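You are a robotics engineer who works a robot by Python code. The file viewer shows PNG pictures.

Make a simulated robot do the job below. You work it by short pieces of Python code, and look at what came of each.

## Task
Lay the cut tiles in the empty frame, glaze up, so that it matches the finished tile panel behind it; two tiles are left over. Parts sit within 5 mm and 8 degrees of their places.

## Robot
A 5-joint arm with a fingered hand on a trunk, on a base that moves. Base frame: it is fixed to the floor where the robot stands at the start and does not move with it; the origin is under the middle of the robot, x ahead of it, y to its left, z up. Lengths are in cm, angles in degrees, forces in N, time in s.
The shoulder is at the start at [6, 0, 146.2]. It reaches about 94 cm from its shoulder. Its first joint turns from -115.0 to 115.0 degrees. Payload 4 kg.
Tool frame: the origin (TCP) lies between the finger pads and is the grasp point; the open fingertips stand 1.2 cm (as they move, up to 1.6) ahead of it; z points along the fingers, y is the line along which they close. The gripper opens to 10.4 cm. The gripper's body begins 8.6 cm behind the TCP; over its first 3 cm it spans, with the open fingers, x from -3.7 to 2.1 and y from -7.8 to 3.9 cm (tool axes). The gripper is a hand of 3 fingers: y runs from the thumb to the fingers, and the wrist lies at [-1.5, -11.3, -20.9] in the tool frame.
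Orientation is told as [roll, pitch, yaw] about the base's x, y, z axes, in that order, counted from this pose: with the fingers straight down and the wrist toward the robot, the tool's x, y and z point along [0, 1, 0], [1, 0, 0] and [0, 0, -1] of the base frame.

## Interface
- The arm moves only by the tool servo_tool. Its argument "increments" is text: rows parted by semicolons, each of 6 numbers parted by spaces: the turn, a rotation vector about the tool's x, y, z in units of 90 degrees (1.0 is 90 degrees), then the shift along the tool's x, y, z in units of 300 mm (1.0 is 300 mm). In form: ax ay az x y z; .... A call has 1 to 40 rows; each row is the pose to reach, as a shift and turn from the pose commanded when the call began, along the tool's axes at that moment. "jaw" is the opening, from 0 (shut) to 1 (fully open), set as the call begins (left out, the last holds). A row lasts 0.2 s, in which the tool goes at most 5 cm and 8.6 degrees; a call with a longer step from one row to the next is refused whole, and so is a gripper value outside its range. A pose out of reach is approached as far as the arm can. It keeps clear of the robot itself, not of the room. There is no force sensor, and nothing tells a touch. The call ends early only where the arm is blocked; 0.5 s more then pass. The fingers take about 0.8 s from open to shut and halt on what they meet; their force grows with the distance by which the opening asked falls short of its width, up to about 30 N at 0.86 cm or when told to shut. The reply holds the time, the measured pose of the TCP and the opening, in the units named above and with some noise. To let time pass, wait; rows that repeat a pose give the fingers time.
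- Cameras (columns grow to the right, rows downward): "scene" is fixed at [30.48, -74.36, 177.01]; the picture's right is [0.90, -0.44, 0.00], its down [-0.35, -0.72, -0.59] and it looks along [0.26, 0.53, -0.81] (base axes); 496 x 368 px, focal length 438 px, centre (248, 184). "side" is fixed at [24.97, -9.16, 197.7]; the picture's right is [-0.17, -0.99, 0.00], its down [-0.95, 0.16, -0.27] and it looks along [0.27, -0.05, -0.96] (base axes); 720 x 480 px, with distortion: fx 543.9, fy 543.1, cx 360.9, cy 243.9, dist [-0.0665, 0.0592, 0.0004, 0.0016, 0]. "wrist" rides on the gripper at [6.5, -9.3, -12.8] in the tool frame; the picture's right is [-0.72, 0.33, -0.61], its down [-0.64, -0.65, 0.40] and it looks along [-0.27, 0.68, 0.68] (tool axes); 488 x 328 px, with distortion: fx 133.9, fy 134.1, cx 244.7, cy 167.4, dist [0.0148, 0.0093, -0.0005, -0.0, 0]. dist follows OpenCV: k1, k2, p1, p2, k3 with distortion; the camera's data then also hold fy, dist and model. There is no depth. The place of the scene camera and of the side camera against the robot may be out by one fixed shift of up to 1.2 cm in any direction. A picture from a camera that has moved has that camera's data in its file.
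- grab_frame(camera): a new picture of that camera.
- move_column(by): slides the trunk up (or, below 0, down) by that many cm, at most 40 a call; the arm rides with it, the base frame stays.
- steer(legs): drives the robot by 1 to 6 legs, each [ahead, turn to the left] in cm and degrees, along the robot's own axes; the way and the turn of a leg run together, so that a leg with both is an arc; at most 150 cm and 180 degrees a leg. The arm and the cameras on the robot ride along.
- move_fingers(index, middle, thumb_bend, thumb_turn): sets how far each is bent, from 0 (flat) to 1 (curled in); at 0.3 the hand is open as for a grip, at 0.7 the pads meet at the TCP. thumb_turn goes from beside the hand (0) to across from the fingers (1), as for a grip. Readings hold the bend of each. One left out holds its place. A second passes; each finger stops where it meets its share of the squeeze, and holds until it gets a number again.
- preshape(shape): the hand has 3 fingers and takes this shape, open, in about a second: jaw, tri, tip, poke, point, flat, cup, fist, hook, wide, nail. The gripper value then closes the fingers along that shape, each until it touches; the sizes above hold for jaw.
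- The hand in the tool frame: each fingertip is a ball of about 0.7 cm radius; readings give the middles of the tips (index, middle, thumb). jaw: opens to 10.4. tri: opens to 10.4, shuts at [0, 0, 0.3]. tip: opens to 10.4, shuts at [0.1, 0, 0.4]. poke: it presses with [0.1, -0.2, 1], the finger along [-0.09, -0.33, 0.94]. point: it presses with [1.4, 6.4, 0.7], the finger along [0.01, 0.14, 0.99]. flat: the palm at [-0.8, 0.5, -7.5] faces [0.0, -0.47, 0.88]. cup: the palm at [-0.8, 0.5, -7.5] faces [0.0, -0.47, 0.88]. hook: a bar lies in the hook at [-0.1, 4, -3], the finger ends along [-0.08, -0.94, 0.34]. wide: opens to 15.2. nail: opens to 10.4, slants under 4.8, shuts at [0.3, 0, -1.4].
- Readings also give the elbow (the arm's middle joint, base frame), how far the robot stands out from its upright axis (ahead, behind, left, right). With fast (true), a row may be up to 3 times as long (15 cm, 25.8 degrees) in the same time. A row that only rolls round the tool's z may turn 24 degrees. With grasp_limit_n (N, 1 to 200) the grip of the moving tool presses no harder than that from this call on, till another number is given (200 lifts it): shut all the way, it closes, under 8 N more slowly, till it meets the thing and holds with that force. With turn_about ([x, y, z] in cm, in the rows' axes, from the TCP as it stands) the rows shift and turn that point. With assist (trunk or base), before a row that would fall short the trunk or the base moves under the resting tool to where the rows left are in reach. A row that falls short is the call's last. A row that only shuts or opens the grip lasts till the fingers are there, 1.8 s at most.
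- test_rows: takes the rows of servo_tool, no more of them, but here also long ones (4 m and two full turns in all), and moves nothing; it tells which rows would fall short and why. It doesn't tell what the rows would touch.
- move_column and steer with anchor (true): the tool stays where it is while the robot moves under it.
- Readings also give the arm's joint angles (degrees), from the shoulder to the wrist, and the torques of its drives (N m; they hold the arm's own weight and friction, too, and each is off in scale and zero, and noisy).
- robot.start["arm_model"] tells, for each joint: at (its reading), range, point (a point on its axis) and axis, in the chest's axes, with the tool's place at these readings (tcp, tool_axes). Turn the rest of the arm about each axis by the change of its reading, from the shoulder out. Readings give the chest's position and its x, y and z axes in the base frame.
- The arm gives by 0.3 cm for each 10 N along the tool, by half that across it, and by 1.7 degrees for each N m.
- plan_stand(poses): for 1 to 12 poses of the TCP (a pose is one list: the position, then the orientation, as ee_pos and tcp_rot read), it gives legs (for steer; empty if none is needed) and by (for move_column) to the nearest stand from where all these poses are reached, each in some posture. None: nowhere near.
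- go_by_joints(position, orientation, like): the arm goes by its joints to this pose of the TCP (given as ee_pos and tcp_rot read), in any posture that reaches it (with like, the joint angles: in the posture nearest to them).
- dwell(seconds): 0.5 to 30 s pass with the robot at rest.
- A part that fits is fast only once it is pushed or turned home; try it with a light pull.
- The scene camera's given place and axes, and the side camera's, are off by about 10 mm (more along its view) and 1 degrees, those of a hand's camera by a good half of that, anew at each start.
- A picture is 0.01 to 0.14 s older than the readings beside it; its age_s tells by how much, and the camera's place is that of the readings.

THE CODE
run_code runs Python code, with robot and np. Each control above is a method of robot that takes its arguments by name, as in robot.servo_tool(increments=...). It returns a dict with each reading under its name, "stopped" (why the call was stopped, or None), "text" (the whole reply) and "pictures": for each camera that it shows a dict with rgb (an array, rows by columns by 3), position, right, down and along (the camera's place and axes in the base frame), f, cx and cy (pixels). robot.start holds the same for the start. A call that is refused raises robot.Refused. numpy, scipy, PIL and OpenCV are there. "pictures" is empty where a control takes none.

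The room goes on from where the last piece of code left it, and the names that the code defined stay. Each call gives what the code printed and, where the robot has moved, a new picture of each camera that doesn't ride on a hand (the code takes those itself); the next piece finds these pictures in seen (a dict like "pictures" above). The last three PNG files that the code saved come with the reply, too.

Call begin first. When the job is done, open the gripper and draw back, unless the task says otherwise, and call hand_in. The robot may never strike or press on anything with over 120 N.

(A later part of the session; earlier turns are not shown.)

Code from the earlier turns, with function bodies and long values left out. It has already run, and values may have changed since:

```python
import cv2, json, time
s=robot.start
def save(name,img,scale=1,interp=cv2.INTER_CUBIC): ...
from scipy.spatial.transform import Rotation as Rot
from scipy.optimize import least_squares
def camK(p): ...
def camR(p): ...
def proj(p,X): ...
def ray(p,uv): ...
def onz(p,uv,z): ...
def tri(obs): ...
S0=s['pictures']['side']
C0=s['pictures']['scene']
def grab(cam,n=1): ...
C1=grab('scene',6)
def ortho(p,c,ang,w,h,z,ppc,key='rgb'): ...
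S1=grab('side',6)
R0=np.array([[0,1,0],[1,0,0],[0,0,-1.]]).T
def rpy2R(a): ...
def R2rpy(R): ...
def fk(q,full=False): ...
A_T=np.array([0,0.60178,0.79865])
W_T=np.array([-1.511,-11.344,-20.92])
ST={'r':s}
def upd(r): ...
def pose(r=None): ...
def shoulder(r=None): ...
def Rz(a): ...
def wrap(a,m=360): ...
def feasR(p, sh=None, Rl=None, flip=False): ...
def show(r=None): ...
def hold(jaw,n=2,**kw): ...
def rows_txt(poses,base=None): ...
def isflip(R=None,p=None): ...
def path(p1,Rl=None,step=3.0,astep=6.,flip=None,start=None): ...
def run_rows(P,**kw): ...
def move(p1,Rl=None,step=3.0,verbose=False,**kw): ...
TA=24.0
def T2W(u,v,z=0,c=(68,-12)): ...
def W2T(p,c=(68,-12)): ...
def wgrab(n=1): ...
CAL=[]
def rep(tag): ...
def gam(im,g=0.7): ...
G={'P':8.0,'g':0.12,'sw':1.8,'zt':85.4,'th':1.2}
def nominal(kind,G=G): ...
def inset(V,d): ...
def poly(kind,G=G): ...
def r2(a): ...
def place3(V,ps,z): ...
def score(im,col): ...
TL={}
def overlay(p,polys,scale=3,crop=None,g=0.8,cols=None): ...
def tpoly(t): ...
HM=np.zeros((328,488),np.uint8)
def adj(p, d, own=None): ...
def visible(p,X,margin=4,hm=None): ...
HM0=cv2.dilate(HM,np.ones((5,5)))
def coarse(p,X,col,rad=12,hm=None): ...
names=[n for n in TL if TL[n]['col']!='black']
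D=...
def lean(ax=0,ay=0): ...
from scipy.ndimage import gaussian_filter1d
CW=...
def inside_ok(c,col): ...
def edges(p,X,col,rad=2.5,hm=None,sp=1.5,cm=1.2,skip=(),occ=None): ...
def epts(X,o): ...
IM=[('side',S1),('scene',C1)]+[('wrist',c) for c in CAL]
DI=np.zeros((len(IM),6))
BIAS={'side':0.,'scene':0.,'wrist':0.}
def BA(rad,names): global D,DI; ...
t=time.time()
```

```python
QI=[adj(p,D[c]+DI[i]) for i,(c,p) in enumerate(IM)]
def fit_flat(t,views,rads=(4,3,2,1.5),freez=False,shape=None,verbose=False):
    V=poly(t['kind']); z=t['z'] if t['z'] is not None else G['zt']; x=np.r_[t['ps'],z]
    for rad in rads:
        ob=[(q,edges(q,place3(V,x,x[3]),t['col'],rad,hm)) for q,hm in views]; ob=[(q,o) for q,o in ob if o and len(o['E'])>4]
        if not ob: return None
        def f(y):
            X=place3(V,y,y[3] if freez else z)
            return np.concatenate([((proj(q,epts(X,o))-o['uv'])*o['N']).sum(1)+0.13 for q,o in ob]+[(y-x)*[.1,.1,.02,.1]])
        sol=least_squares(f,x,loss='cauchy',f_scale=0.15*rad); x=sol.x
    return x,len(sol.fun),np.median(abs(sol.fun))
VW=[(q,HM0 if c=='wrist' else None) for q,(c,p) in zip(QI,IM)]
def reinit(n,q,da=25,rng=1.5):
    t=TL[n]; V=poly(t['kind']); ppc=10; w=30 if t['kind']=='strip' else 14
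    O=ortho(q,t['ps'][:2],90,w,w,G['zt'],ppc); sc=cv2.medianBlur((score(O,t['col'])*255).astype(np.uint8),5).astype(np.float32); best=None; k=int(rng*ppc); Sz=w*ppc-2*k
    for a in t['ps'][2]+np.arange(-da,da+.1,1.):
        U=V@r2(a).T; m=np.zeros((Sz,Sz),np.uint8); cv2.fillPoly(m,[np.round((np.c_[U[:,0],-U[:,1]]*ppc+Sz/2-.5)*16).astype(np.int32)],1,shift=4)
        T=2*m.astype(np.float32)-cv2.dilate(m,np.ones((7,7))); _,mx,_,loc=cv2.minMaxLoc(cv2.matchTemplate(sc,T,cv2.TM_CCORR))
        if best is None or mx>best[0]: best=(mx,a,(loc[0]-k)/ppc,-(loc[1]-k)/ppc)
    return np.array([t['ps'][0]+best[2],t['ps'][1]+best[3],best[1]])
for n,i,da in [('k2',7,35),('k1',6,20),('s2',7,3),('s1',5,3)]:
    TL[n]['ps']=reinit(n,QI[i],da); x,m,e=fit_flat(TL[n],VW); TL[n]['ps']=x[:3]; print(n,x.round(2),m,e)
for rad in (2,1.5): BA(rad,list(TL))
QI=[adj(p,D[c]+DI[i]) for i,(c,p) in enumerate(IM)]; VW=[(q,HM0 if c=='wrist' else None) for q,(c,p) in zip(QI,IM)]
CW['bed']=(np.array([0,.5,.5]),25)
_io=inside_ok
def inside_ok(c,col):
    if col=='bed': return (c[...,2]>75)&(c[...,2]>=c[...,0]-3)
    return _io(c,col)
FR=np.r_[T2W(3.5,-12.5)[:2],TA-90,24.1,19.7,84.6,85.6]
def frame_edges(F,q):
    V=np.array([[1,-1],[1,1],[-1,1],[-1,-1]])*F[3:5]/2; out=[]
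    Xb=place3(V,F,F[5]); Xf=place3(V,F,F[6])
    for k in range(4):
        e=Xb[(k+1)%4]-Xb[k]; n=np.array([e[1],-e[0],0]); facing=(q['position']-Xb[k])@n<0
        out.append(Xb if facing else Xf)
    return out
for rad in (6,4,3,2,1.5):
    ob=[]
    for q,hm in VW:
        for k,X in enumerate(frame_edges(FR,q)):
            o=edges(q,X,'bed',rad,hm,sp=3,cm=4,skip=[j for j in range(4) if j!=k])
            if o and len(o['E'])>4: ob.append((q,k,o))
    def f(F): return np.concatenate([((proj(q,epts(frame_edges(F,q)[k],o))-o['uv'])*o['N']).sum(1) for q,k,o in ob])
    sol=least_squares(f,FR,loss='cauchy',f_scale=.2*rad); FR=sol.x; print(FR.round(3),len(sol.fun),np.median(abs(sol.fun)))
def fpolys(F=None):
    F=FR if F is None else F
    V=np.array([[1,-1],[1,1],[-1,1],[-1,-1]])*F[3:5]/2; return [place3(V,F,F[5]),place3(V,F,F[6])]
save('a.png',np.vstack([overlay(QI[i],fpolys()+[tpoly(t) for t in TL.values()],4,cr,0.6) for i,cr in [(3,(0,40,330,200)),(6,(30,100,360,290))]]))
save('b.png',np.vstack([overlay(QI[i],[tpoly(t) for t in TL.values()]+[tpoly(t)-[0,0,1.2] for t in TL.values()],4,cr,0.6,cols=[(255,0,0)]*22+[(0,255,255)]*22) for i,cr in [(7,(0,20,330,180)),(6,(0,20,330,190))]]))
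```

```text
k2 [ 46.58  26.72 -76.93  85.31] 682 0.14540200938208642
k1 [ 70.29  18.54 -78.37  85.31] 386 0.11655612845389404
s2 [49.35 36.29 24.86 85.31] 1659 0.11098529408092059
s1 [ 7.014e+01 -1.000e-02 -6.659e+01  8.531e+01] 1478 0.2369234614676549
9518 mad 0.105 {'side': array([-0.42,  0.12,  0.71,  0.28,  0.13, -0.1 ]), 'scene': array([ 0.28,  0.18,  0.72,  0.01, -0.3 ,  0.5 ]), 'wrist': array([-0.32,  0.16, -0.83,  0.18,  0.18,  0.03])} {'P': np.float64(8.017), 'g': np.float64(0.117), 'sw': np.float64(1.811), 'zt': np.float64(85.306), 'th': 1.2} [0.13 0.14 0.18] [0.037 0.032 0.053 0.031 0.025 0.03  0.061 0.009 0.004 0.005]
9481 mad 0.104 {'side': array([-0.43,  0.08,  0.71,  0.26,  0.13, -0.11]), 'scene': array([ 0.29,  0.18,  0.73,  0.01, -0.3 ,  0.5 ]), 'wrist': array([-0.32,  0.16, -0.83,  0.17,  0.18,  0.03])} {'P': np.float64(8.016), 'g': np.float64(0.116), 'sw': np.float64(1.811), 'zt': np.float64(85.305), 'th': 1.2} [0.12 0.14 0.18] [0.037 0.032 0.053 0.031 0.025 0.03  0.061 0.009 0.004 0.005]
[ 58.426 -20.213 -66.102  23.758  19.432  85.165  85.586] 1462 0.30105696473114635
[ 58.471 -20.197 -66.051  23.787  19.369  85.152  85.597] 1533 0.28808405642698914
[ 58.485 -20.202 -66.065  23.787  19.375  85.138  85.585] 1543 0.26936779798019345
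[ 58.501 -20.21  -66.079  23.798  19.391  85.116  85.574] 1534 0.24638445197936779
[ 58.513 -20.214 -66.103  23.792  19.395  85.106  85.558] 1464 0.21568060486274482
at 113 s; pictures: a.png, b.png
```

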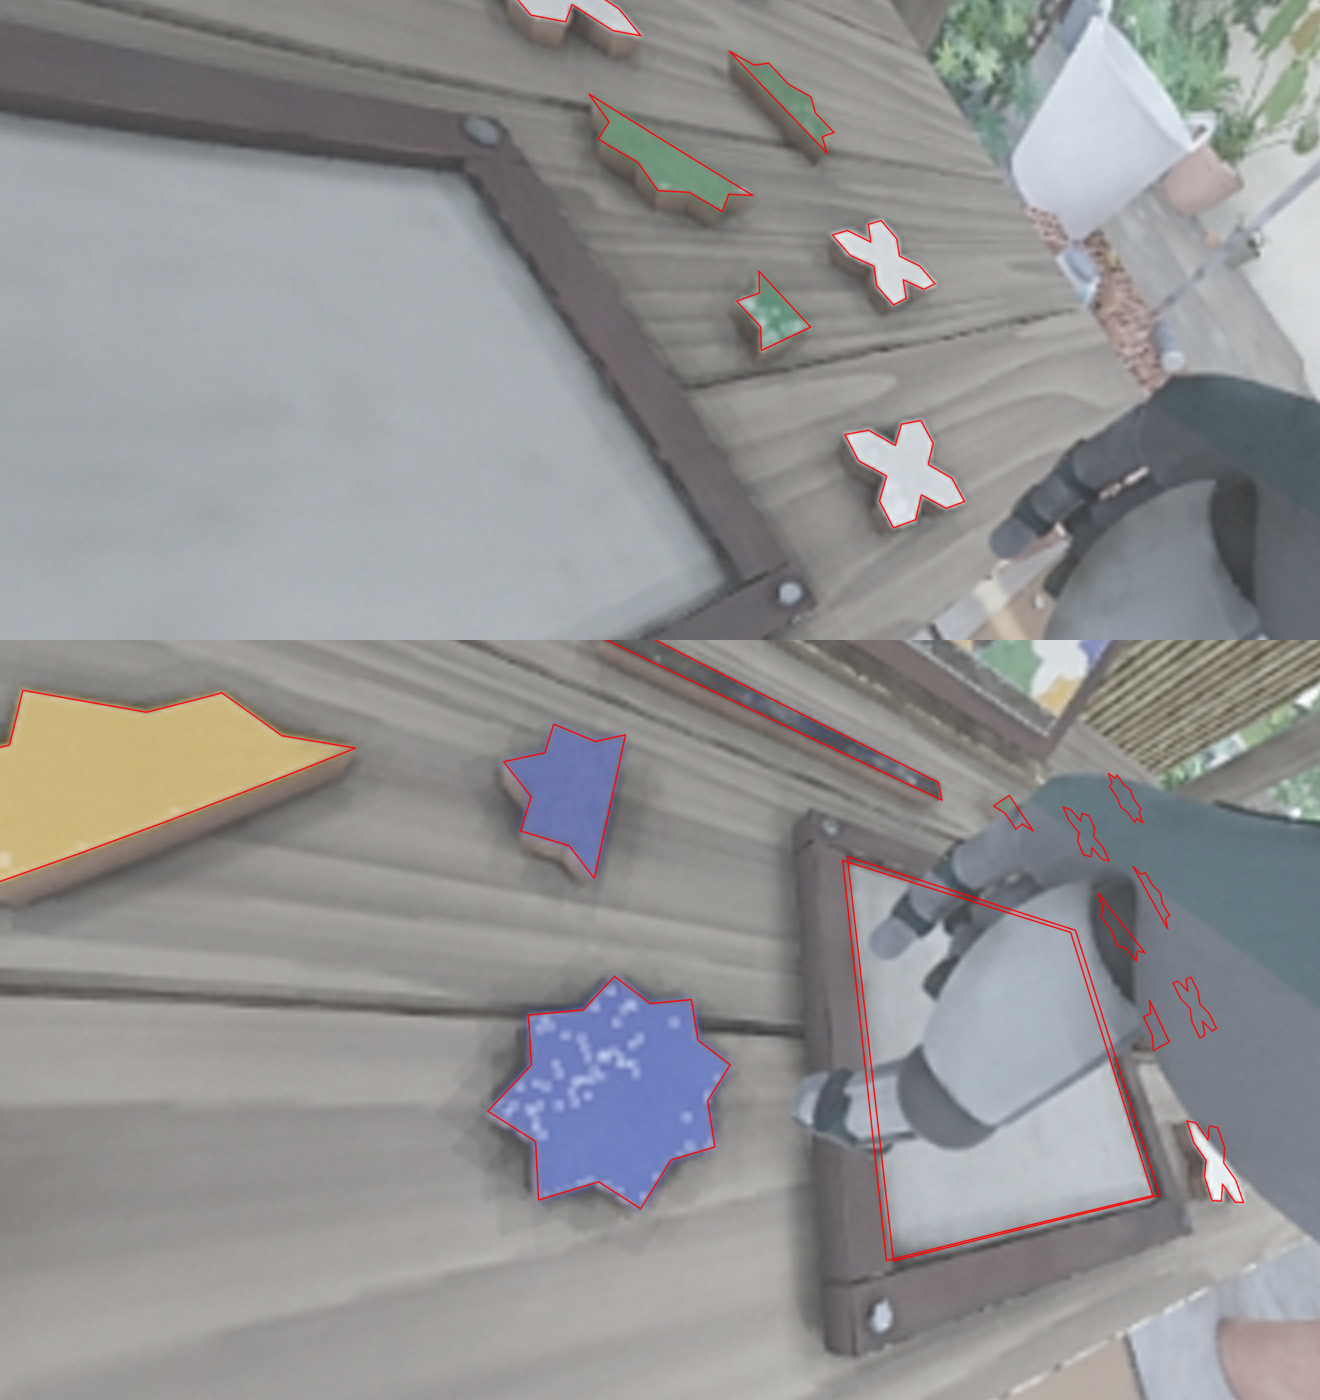

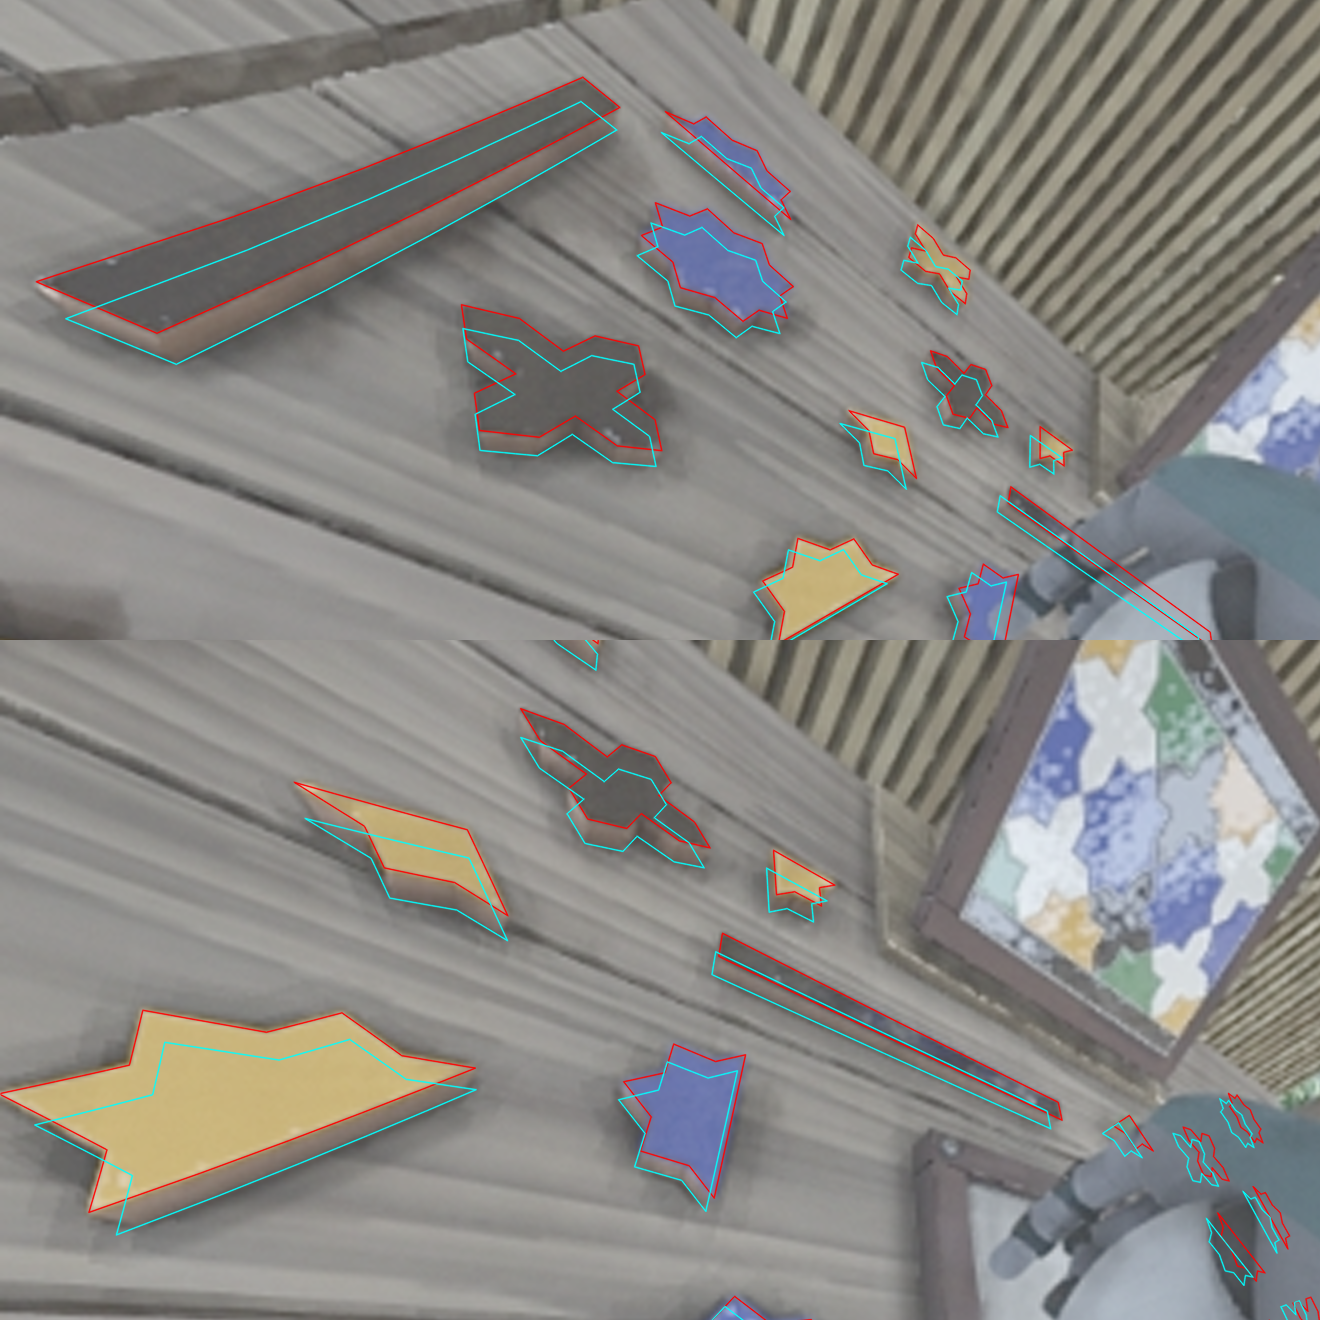

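```python
CW['clay']=(np.array([1,-1,0.]),6); CW['bedc']=(np.array([-1,1,0.]),4)
_io2=inside_ok
def inside_ok(c,col):
    if col=='clay': return c[...,0]-c[...,1]>10
    if col=='bedc': return (c[...,1]>=c[...,0]-4)
    return _io2(c,col)
def ratio_img(q):
    q=dict(q); im=q['f32']; q['f32']=(im/(im.sum(-1,keepdims=True)+10)*250).astype(np.float32); return q
VR=[(ratio_img(q),hm) for q,hm in VW]
y=np.array([1.1,0.05])
for rad in (2.5,2,1.5):
    ob=[]
    for q,hm in VR[2:]:
        for n,t in TL.items():
            X=place3(inset(poly(t['kind']),y[1]),t['ps'],G['zt']-y[0]); Xt=tpoly(t)
            if np.linalg.norm(X.mean(0)-q['position'])>35: continue
            e=np.roll(X,-1,0)-X; nn=np.c_[e[:,1],-e[:,0],0*e[:,0]]/np.linalg.norm(e,axis=1)[:,None]; v=q['position']-X; v/=np.linalg.norm(v,axis=1)[:,None]
            sk=[k for k in range(len(X)) if (nn[k]@v[k])<0.3]
            o=edges(q,X,'clay',rad,hm,skip=sk,cm=2)
            if o: ob.append((q,t,o))
    def f(y): return np.concatenate([((proj(q,epts(place3(inset(poly(t['kind']),y[1]),t['ps'],G['zt']-y[0]),o))-o['uv'])*o['N']).sum(1) for q,t,o in ob])
    sol=least_squares(f,y,loss='cauchy',f_scale=.4); y=sol.x; print('thick,undercut',y,len(sol.fun),np.median(abs(sol.fun)))
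F2=FR.copy()
for rad in (4,3,2,1.5):
    ob=[]
    for q,hm in VR:
        for k,X in enumerate(frame_edges(F2,q)):
            o=edges(q,X,'bedc',rad,hm,sp=3,cm=4,skip=[j for j in range(4) if j!=k])
            if o and len(o['E'])>4: ob.append((q,k,o))
    def f(F): return np.concatenate([((proj(q,epts(frame_edges(F,q)[k],o))-o['uv'])*o['N']).sum(1) for q,k,o in ob])
    sol=least_squares(f,F2,loss='cauchy',f_scale=.2*rad); F2=sol.x; print(F2.round(3),len(sol.fun),np.median(abs(sol.fun)))
save('a.png',gam(CAL[5]['rgb'][40:130,0:160],.7),9)
save('b.png',np.hstack([gam(ortho(QI[i],FR[:2],FR[2]+90,34,30,85.1,22),.55) for i in (0,5)]))
save('c.png',np.hstack([gam(ortho(QI[i],FR[:2],FR[2]+90,34,30,85.1,22),.55) for i in (3,4)]))
```

```text
thick,undercut [1.36903885 0.07176673] 1408 0.3630454885766401
thick,undercut [1.38299234 0.07467172] 1357 0.33890555299658637
thick,undercut [1.37884369 0.07148188] 1321 0.31867085209523266
[ 58.363 -20.165 -66.208  24.138  19.749  85.375  85.636] 1531 0.26442046106247574
[ 58.358 -20.166 -66.201  24.145  19.761  85.393  85.639] 1603 0.25616611272352946
[ 58.358 -20.164 -66.193  24.141  19.762  85.401  85.642] 1602 0.2457824433791575
[ 58.359 -20.164 -66.199  24.141  19.764  85.406  85.643] 1579 0.23785756339232966
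at 113 s; pictures: a.png, b.png, c.png
```

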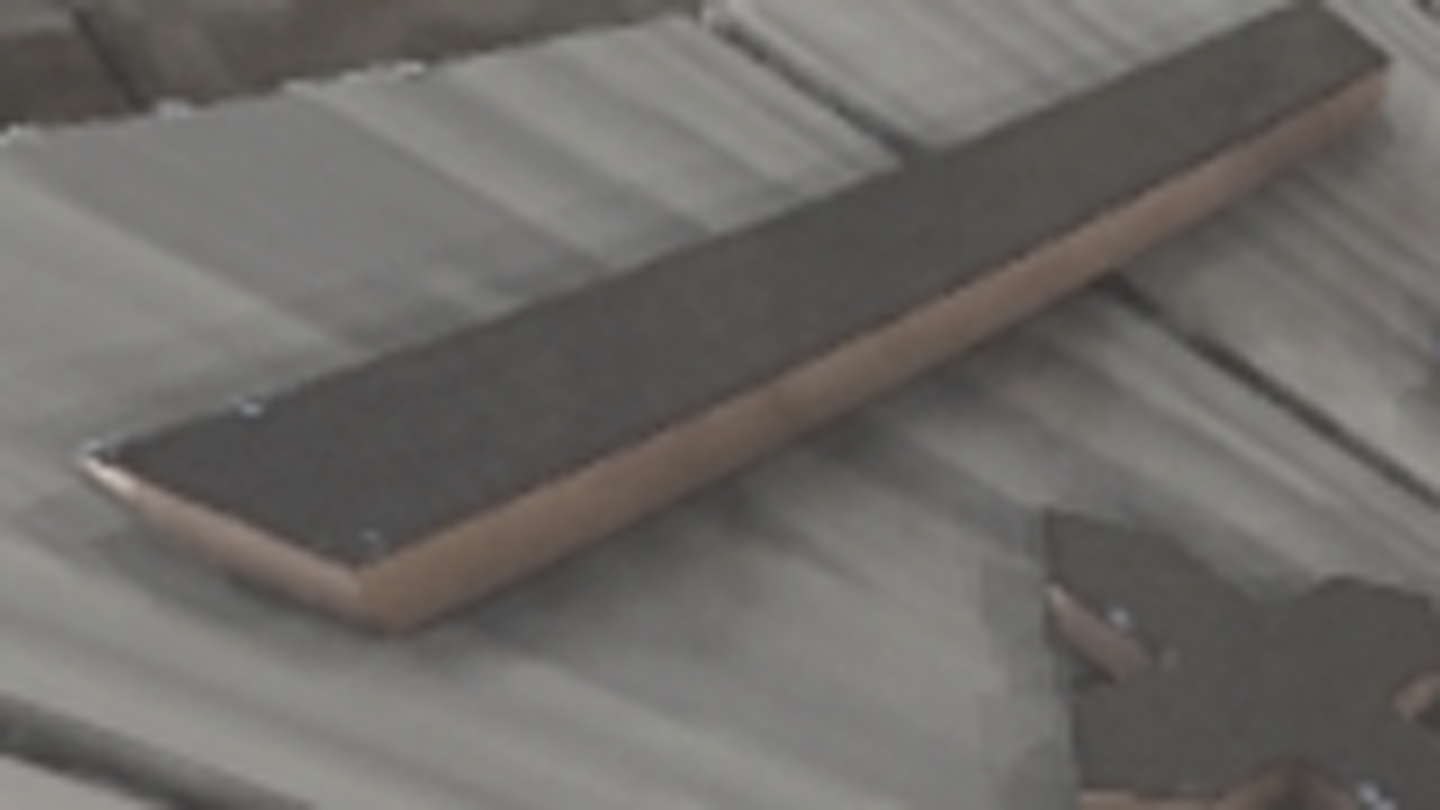

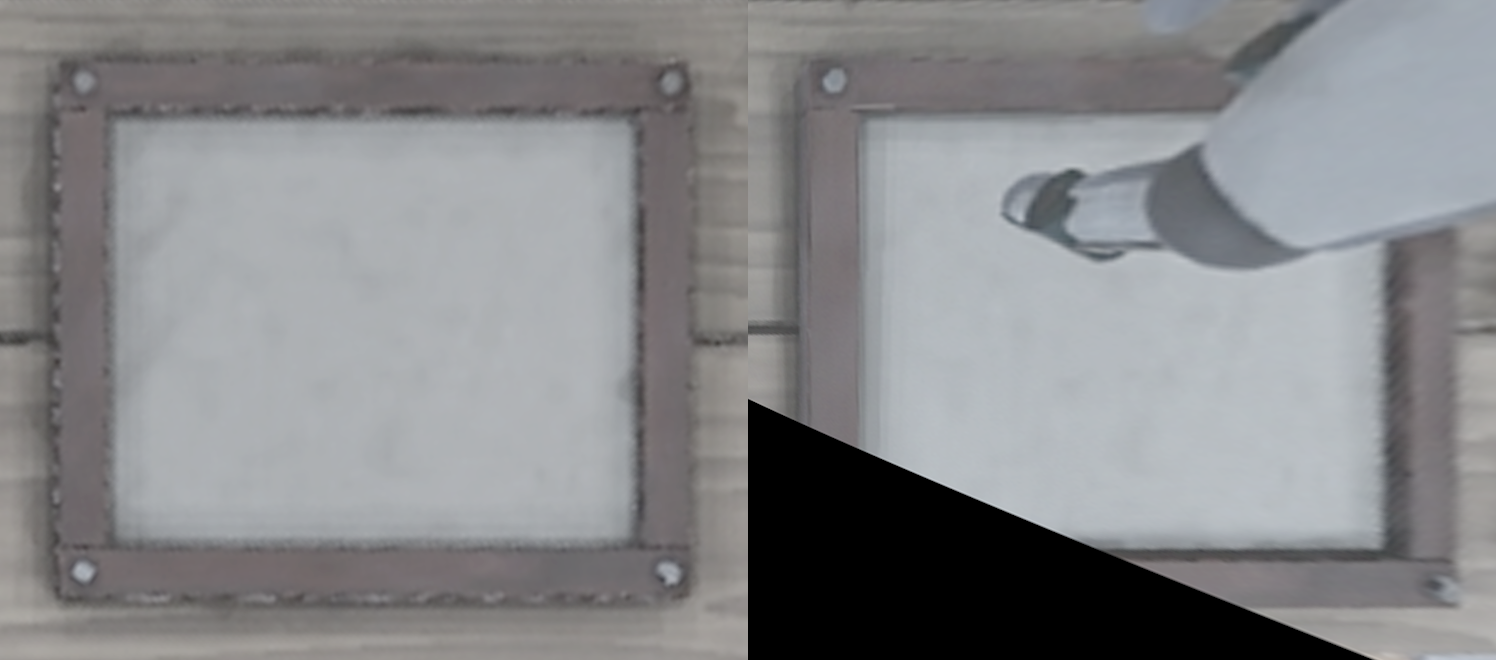

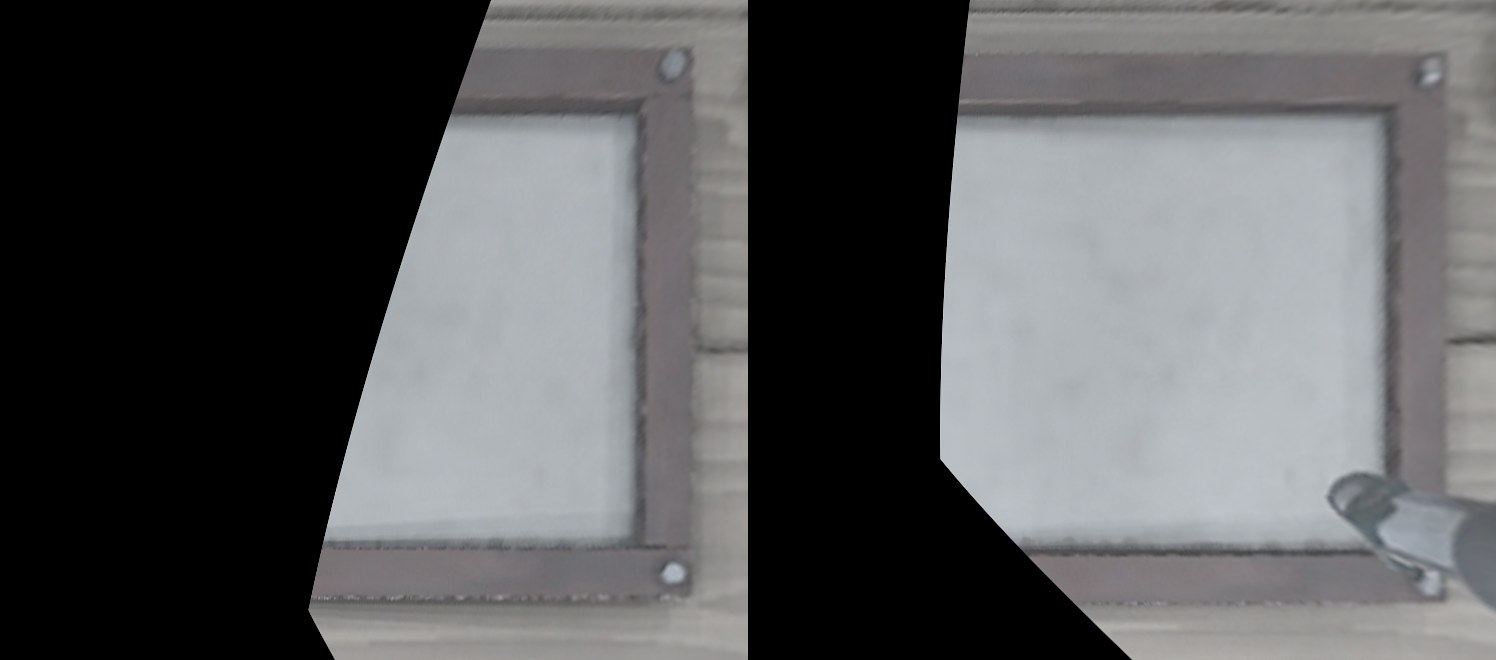

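```python
TA=23.85
def grid(O,c,w,h,ppc,stp=20):
    O=O.copy(); cu,cv_=W2T(np.array(c))
    for u in range(-200,201,stp):
        x=int((u-cu+w/2)*ppc); cv2.line(O,(x,0),(x,O.shape[0]),(255,255,0),1); cv2.putText(O,str(u),(x+2,14),0,.5,(255,0,0),1)
    for v in range(-200,201,stp):
        y=int((cv_-v+h/2)*ppc); cv2.line(O,(0,y),(O.shape[1],y),(255,255,0),1); cv2.putText(O,str(v),(2,y-2),0,.5,(255,0,0),1)
    return O
c=T2W(0,-40)
S00=adj(S0,D['side']); C00=adj(C0,D['scene']); W00=adj(s['pictures']['wrist'],D['wrist'])
save('a.png',grid(gam(ortho(S00,c,TA,280,160,0,5)),c,280,160,5))
save('b.png',grid(gam(ortho(C00,c,TA,280,160,0,5)),c,280,160,5))
for nm,uv in [('leg',(240,420)),('post',(400,455)),('brick',(335,378))]:
    print(nm,W2T(onz(W00,np.array(uv)/2,0)).round(0))
for nm,uv in [('tabFR',(1277,308)),('tabFL',(360,917)),('tabBL',(95,412)),('t2FR',(318,950))]:
    print(nm,W2T(onz(S00,np.array(uv)/2,84)).round(1))
print(W2T(np.zeros(3)),W2T(F2[:2]))
save('c.png',np.vstack([np.hstack([gam(CAL[i]['rgb']) for i in ii]) for ii in ((1,17,18),(0,10,19))]))
```

```text
leg [ 57. -23.]
post [ 77. -85.]
brick [ 98. -38.]
tabFR [ 63.2 -27.7]
tabFL [-56. -28.]
tabBL [-56.1  35.3]
t2FR [-60.9 -28.4]
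[-38.47065041 -57.34116372] [  3.56835742 -12.11863905]
at 113 s; pictures: a.png, b.png, c.png
```

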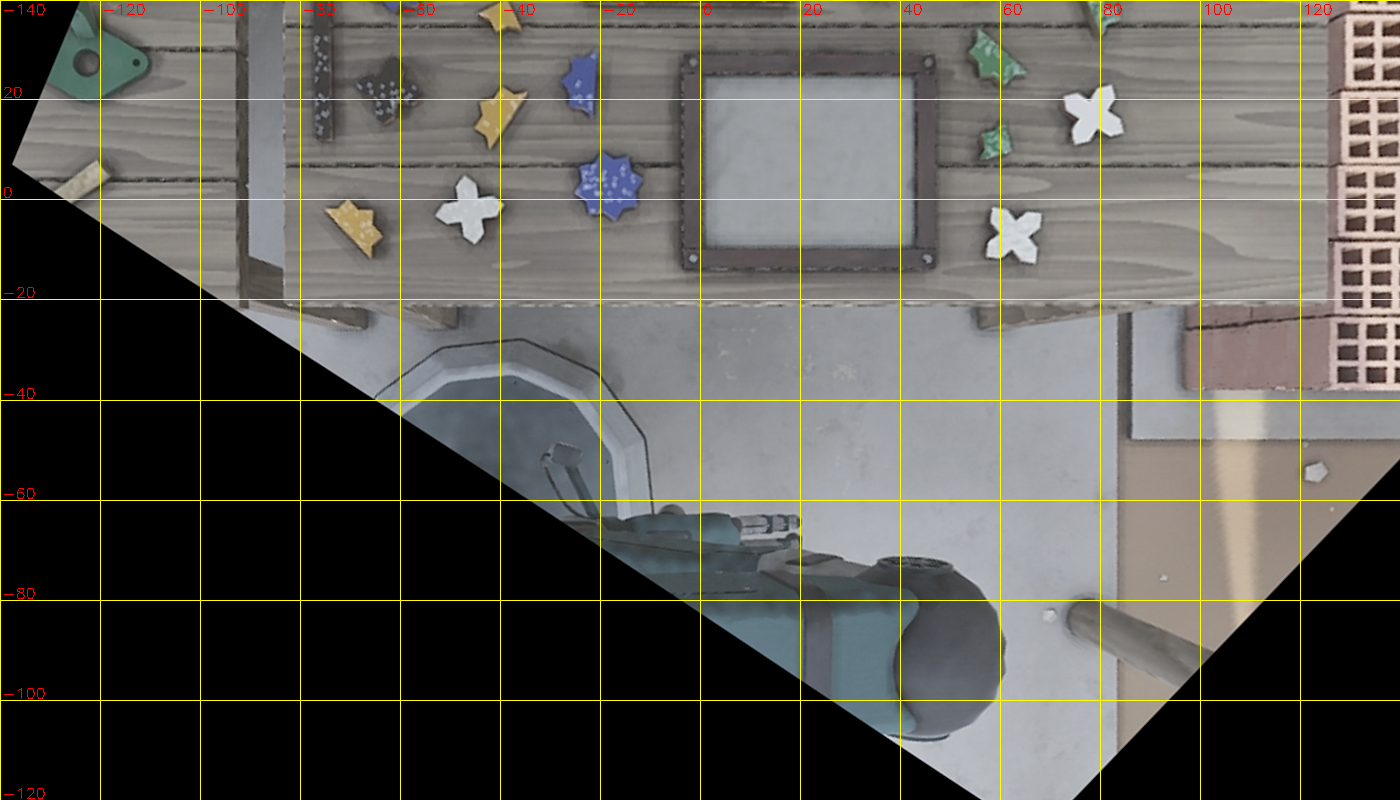

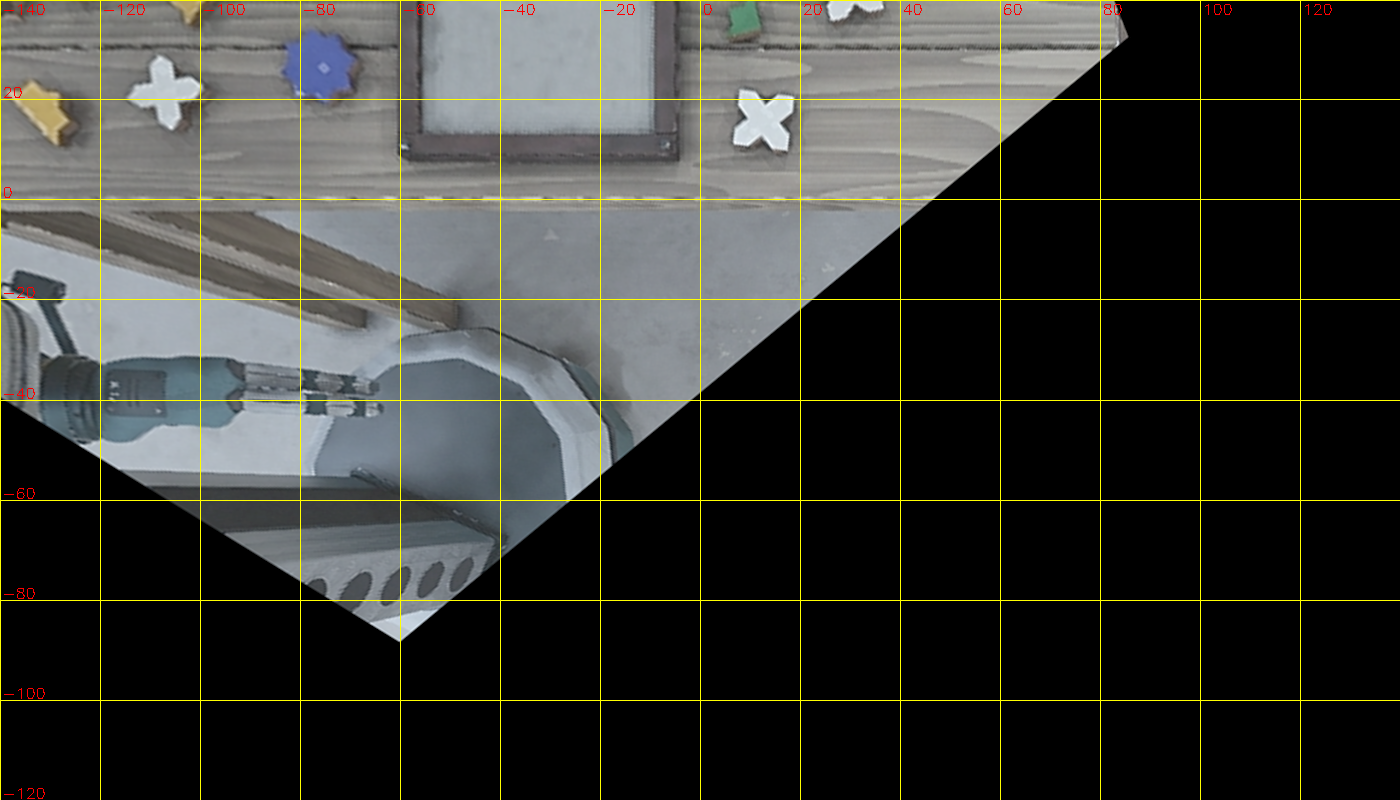

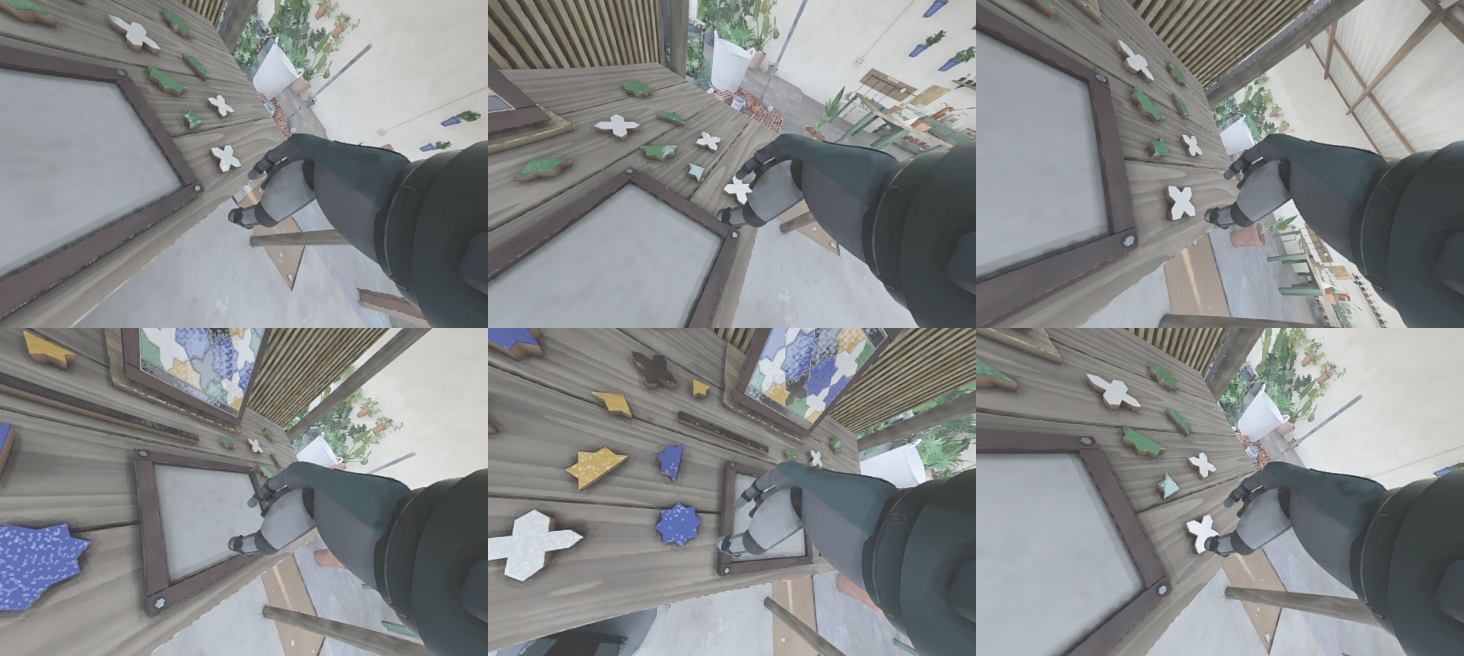

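```python
def ik(p,R,sh,head):
    w=np.array(p)+R@W_T; a=R@A_T; d=w[:2]-sh[:2]; az=np.degrees(np.arctan2(d[1],d[0])); r=np.hypot(*d); z=w[2]-sh[2]
    L1,L2=34.18,35.62; c=(r*r+z*z-L1*L1-L2*L2)/(2*L1*L2)
    if abs(c)>1: return None
    e=np.arccos(c); t1=np.arctan2(r,z)-np.arctan2(L2*np.sin(e),L1+L2*np.cos(e)); q2=np.degrees(t1)-6.2; q4=np.degrees(e)+12.2
    t3=np.degrees(np.arctan2(a[:2]@d/r,a[2]))%360; q6=t3-q2-q4
    n=np.array([-d[1],d[0],0])/r; x=R[:,0]; q7=np.degrees(np.arctan2(np.cross(n,x)@a,n@x))
    return np.array([wrap(head-az),q2,q4,q6,q7])
def heading(r=None):
    r=r or ST['r']; a=r['chest axes'][0]; return np.degrees(np.arctan2(a[1],a[0]))
print(ik(*pose(),shoulder(),heading()),ST['r']['joint angles'])
for zs in (146,130,122,115):
    for zt in (85,103):
        print(zs,zt,[(r,None if ik([r,0,zt],R0,np.array([0,0,zs]),0) is None else ik([r,0,zt],R0,np.array([0,0,zs]),0)[1:4].round().tolist()) for r in (30,35,40,70,76,79)])
move((48,-15,112))
r=upd(robot.move_column(by=-20,anchor=True)); print(r['text'])
```

```text
[ 3.90364314e+01  9.12775981e+01  5.42554140e+01 -2.73086428e+00
 -9.54275552e-03] [39.1, 91.2, 0.0, 54.2, 0.0, -2.6, -0.1]
146 85 [(30, [97.0, 114.0, -67.0]), (35, [94.0, 109.0, -59.0]), (40, [92.0, 102.0, -51.0]), (70, None), (76, None), (79, None)]
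146 103 [(30, [65.0, 143.0, -66.0]), (35, [62.0, 137.0, -56.0]), (40, [61.0, 130.0, -47.0]), (70, [78.0, 64.0, 1.0]), (76, [91.0, 36.0, 17.0]), (79, None)]
130 85 [(30, [69.0, 140.0, -67.0]), (35, [66.0, 134.0, -57.0]), (40, [64.0, 127.0, -49.0]), (70, [81.0, 62.0, 1.0]), (76, [95.0, 29.0, 18.0]), (79, None)]
130 103 [(30, [24.0, 160.0, -41.0]), (35, [26.0, 151.0, -34.0]), (40, [28.0, 143.0, -28.0]), (70, [57.0, 77.0, 10.0]), (76, [67.0, 55.0, 21.0]), (79, [75.0, 39.0, 29.0])]
122 85 [(30, [52.0, 151.0, -60.0]), (35, [50.0, 144.0, -50.0]), (40, [49.0, 136.0, -42.0]), (70, [69.0, 71.0, 3.0]), (76, [80.0, 47.0, 16.0]), (79, [92.0, 22.0, 29.0])]
122 103 [(30, [-1.0, 161.0, -17.0]), (35, [6.0, 152.0, -15.0]), (40, [12.0, 144.0, -12.0]), (70, [48.0, 78.0, 17.0]), (76, [60.0, 56.0, 27.0]), (79, [68.0, 40.0, 35.0])]
115 85 [(30, [33.0, 158.0, -48.0]), (35, [33.0, 150.0, -40.0]), (40, [34.0, 141.0, -33.0]), (70, [60.0, 76.0, 7.0]), (76, [71.0, 54.0, 19.0]), (79, [79.0, 36.0, 28.0])]
115 103 [(30, [-18.0, 158.0, 4.0]), (35, [-9.0, 150.0, 2.0]), (40, [-0.0, 141.0, 2.0]), (70, [43.0, 76.0, 25.0]), (76, [55.0, 54.0, 35.0]), (79, [64.0, 36.0, 43.0])]
time: 119.5
ee_pos: [48.08, -15.08, 112.37]
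tcp_rot: [0.0, -0.1, -21.6]
finger_gap: 5.14
shape: tip
bend: [0.5, 0.93, 0.51, 1.0]
fingertips: [[-0.03, 3.35, 0.43], [-0.92, -0.44, -4.69], [-0.08, -3.35, 0.3]]
joint angles: [21.7, 9.0, 0.0, 134.2, 0.0, -0.3, 0.0]
joint torques: [0.57, -9.89, -0.46, -5.94, -0.02, -0.66, 0.06]
elbow: [14.65, -3.46, 159.29]
trunk travel left (down, up): [-77.5, 21.5]
robot x, y, heading: [0.18, -0.19, -0.0]
stands out: [53.5, 28.6, 32.6, 32.6]
chest position: [0.0, 0.11, 126.4]
chest axes: [[1.0, 0.0, 0.0001], [0.0, 1.0, -0.0001], [-0.0001, 0.0001, 1.0]]
at 119 s; pictures: scene, side
```

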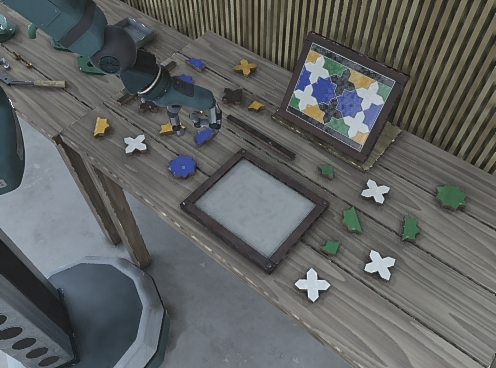

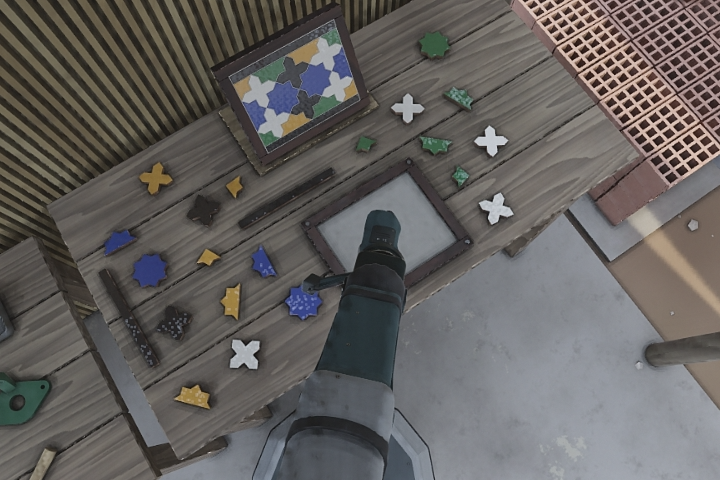

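```python
def polar_path(az1,r1,z1,Rl=None,step=4.0):
    p0,Rc=pose(); sh=shoulder(); d=p0[:2]-sh[:2]; h=heading()
    az0=h+wrap(np.degrees(np.arctan2(d[1],d[0]))-h); az1=h+wrap(az1-h); r0=np.hypot(*d)
    n=int(max(1,np.ceil(np.hypot(np.hypot(np.radians(az1-az0)*max(r0,r1),r1-r0),z1-p0[2])/step),np.ceil(abs(az1-az0)/5)))
    Ra=feasR(p0,Rl=Rc); Rb=feasR(p0,Rl=Rl); rv=Rot.from_matrix(Ra.T@Rb).as_rotvec(); n=max(n,int(np.ceil(np.degrees(np.linalg.norm(rv))/4)))
    P=[]
    for i in range(1,n+1):
        f=i/n; a=np.radians(az0+(az1-az0)*f); r=r0+(r1-r0)*f; p=np.array([sh[0]+r*np.cos(a),sh[1]+r*np.sin(a),p0[2]+(z1-p0[2])*f])
        P.append((p,feasR(p,Rl=Ra@Rot.from_rotvec(rv*f).as_matrix())))
    return P
def swing(az,r,z,Rl=None,**kw): return run_rows(polar_path(az,r,z,Rl),**kw)
ims=[]
for az in (60,108):
    swing(az,44,112); show(); W=wgrab(); ims.append(W)
save('a.png',np.hstack([gam(w['rgb']) for w in ims]),1.6)
c=T2W(-80,-60)
save('b.png',grid(gam(ortho(adj(ims[1],D['wrist']),c,TA,240,160,0,5)),c,240,160,5))
```

```text
{'time': 123.3, 'ee_pos': [28.17, 38.11, 112.0], 'tcp_rot': [0.1, 0.2, 57.9], 'finger_gap': 5.14, 'joint angles': [-57.8, 8.7, 0.0, 135.3, 0.0, -0.9, 0.1], 'robot x, y, heading': [0.18, -0.19, -0.0], 'chest position': [0.01, 0.12, 126.4]}
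{'time': 125.9, 'ee_pos': [-7.09, 42.06, 112.13], 'tcp_rot': [-0.1, -0.2, 105.4], 'finger_gap': 5.14, 'joint angles': [-105.3, 8.3, 0.0, 135.6, 0.0, -1.2, -0.1], 'robot x, y, heading': [0.18, -0.19, -0.0], 'chest position': [0.01, 0.13, 126.4]}
at 126 s; pictures: scene, side, a.png, b.png
```

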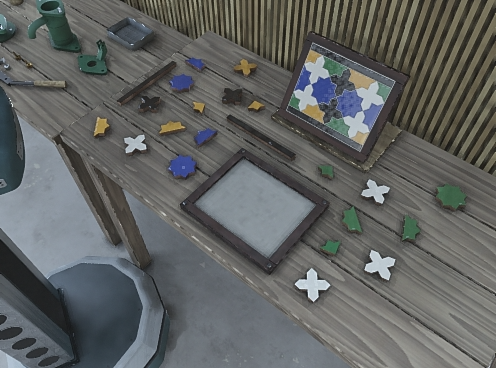

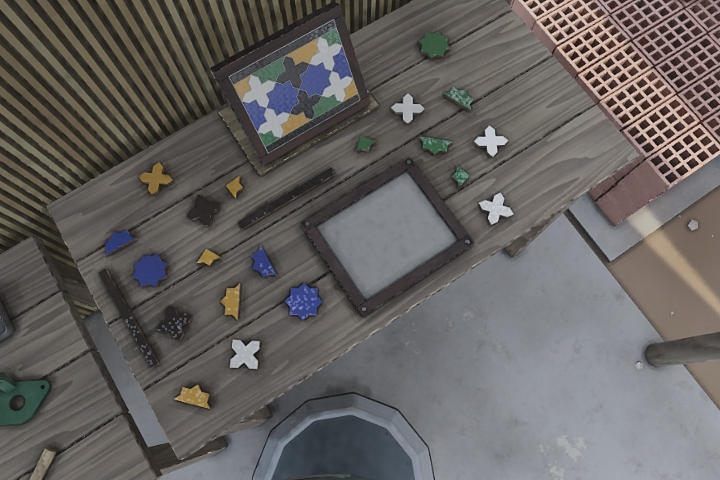

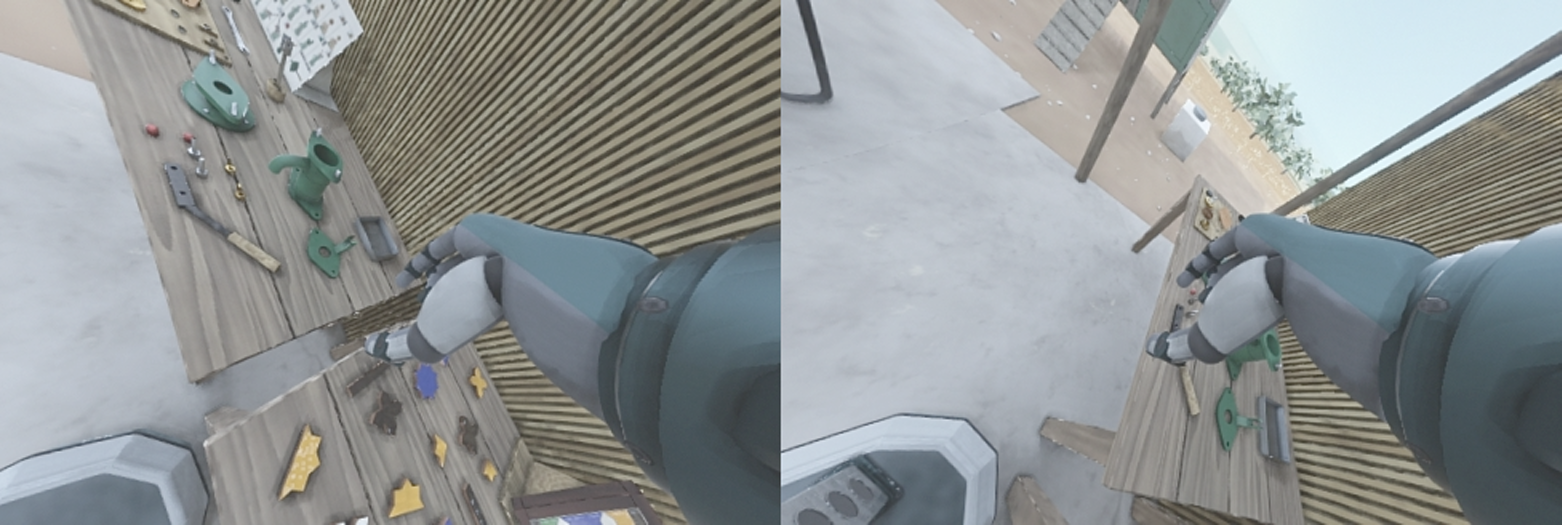

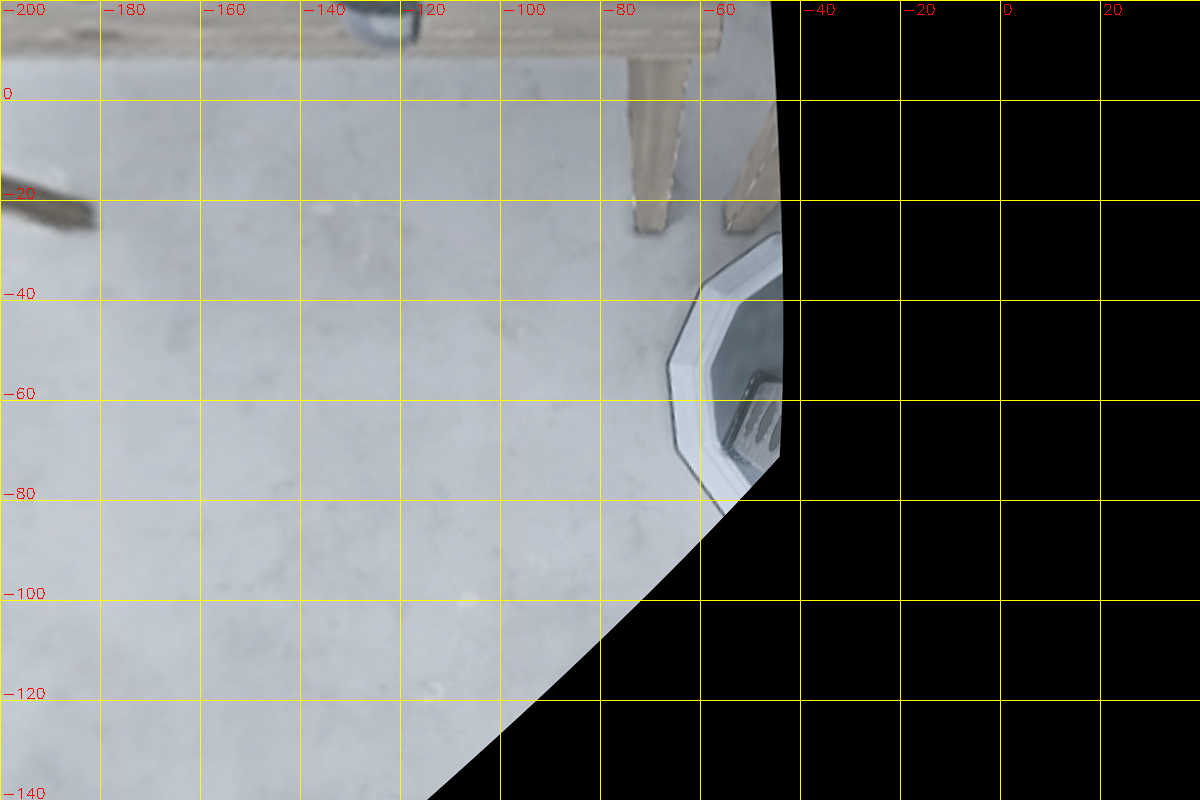

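```python
swing(0,44,112); swing(-105,44,112); W=wgrab(); show()
save('a.png',gam(W['rgb']),2)
c=T2W(-20,-100)
save('b.png',grid(gam(ortho(adj(W,D['wrist']),c,TA,280,180,0,4)),c,280,180,4))
swing(0,44,108); show()
```

```text
{'time': 136.7, 'ee_pos': [-6.04, -42.13, 111.94], 'tcp_rot': [-0.1, 0.1, -107.6], 'finger_gap': 5.14, 'joint angles': [107.8, 8.4, 0.0, 135.6, 0.0, -0.9, -0.3], 'robot x, y, heading': [0.18, -0.19, -0.0], 'chest position': [0.01, 0.1, 126.4]}
{'time': 142.1, 'ee_pos': [49.92, 0.25, 108.04], 'tcp_rot': [0.1, -0.6, -1.7], 'finger_gap': 5.14, 'joint angles': [1.5, 14.6, 0.0, 137.0, 0.0, -9.1, 0.1], 'robot x, y, heading': [0.18, -0.19, -0.0], 'chest position': [0.02, 0.1, 126.4]}
at 142 s; pictures: scene, side, a.png, b.png
```

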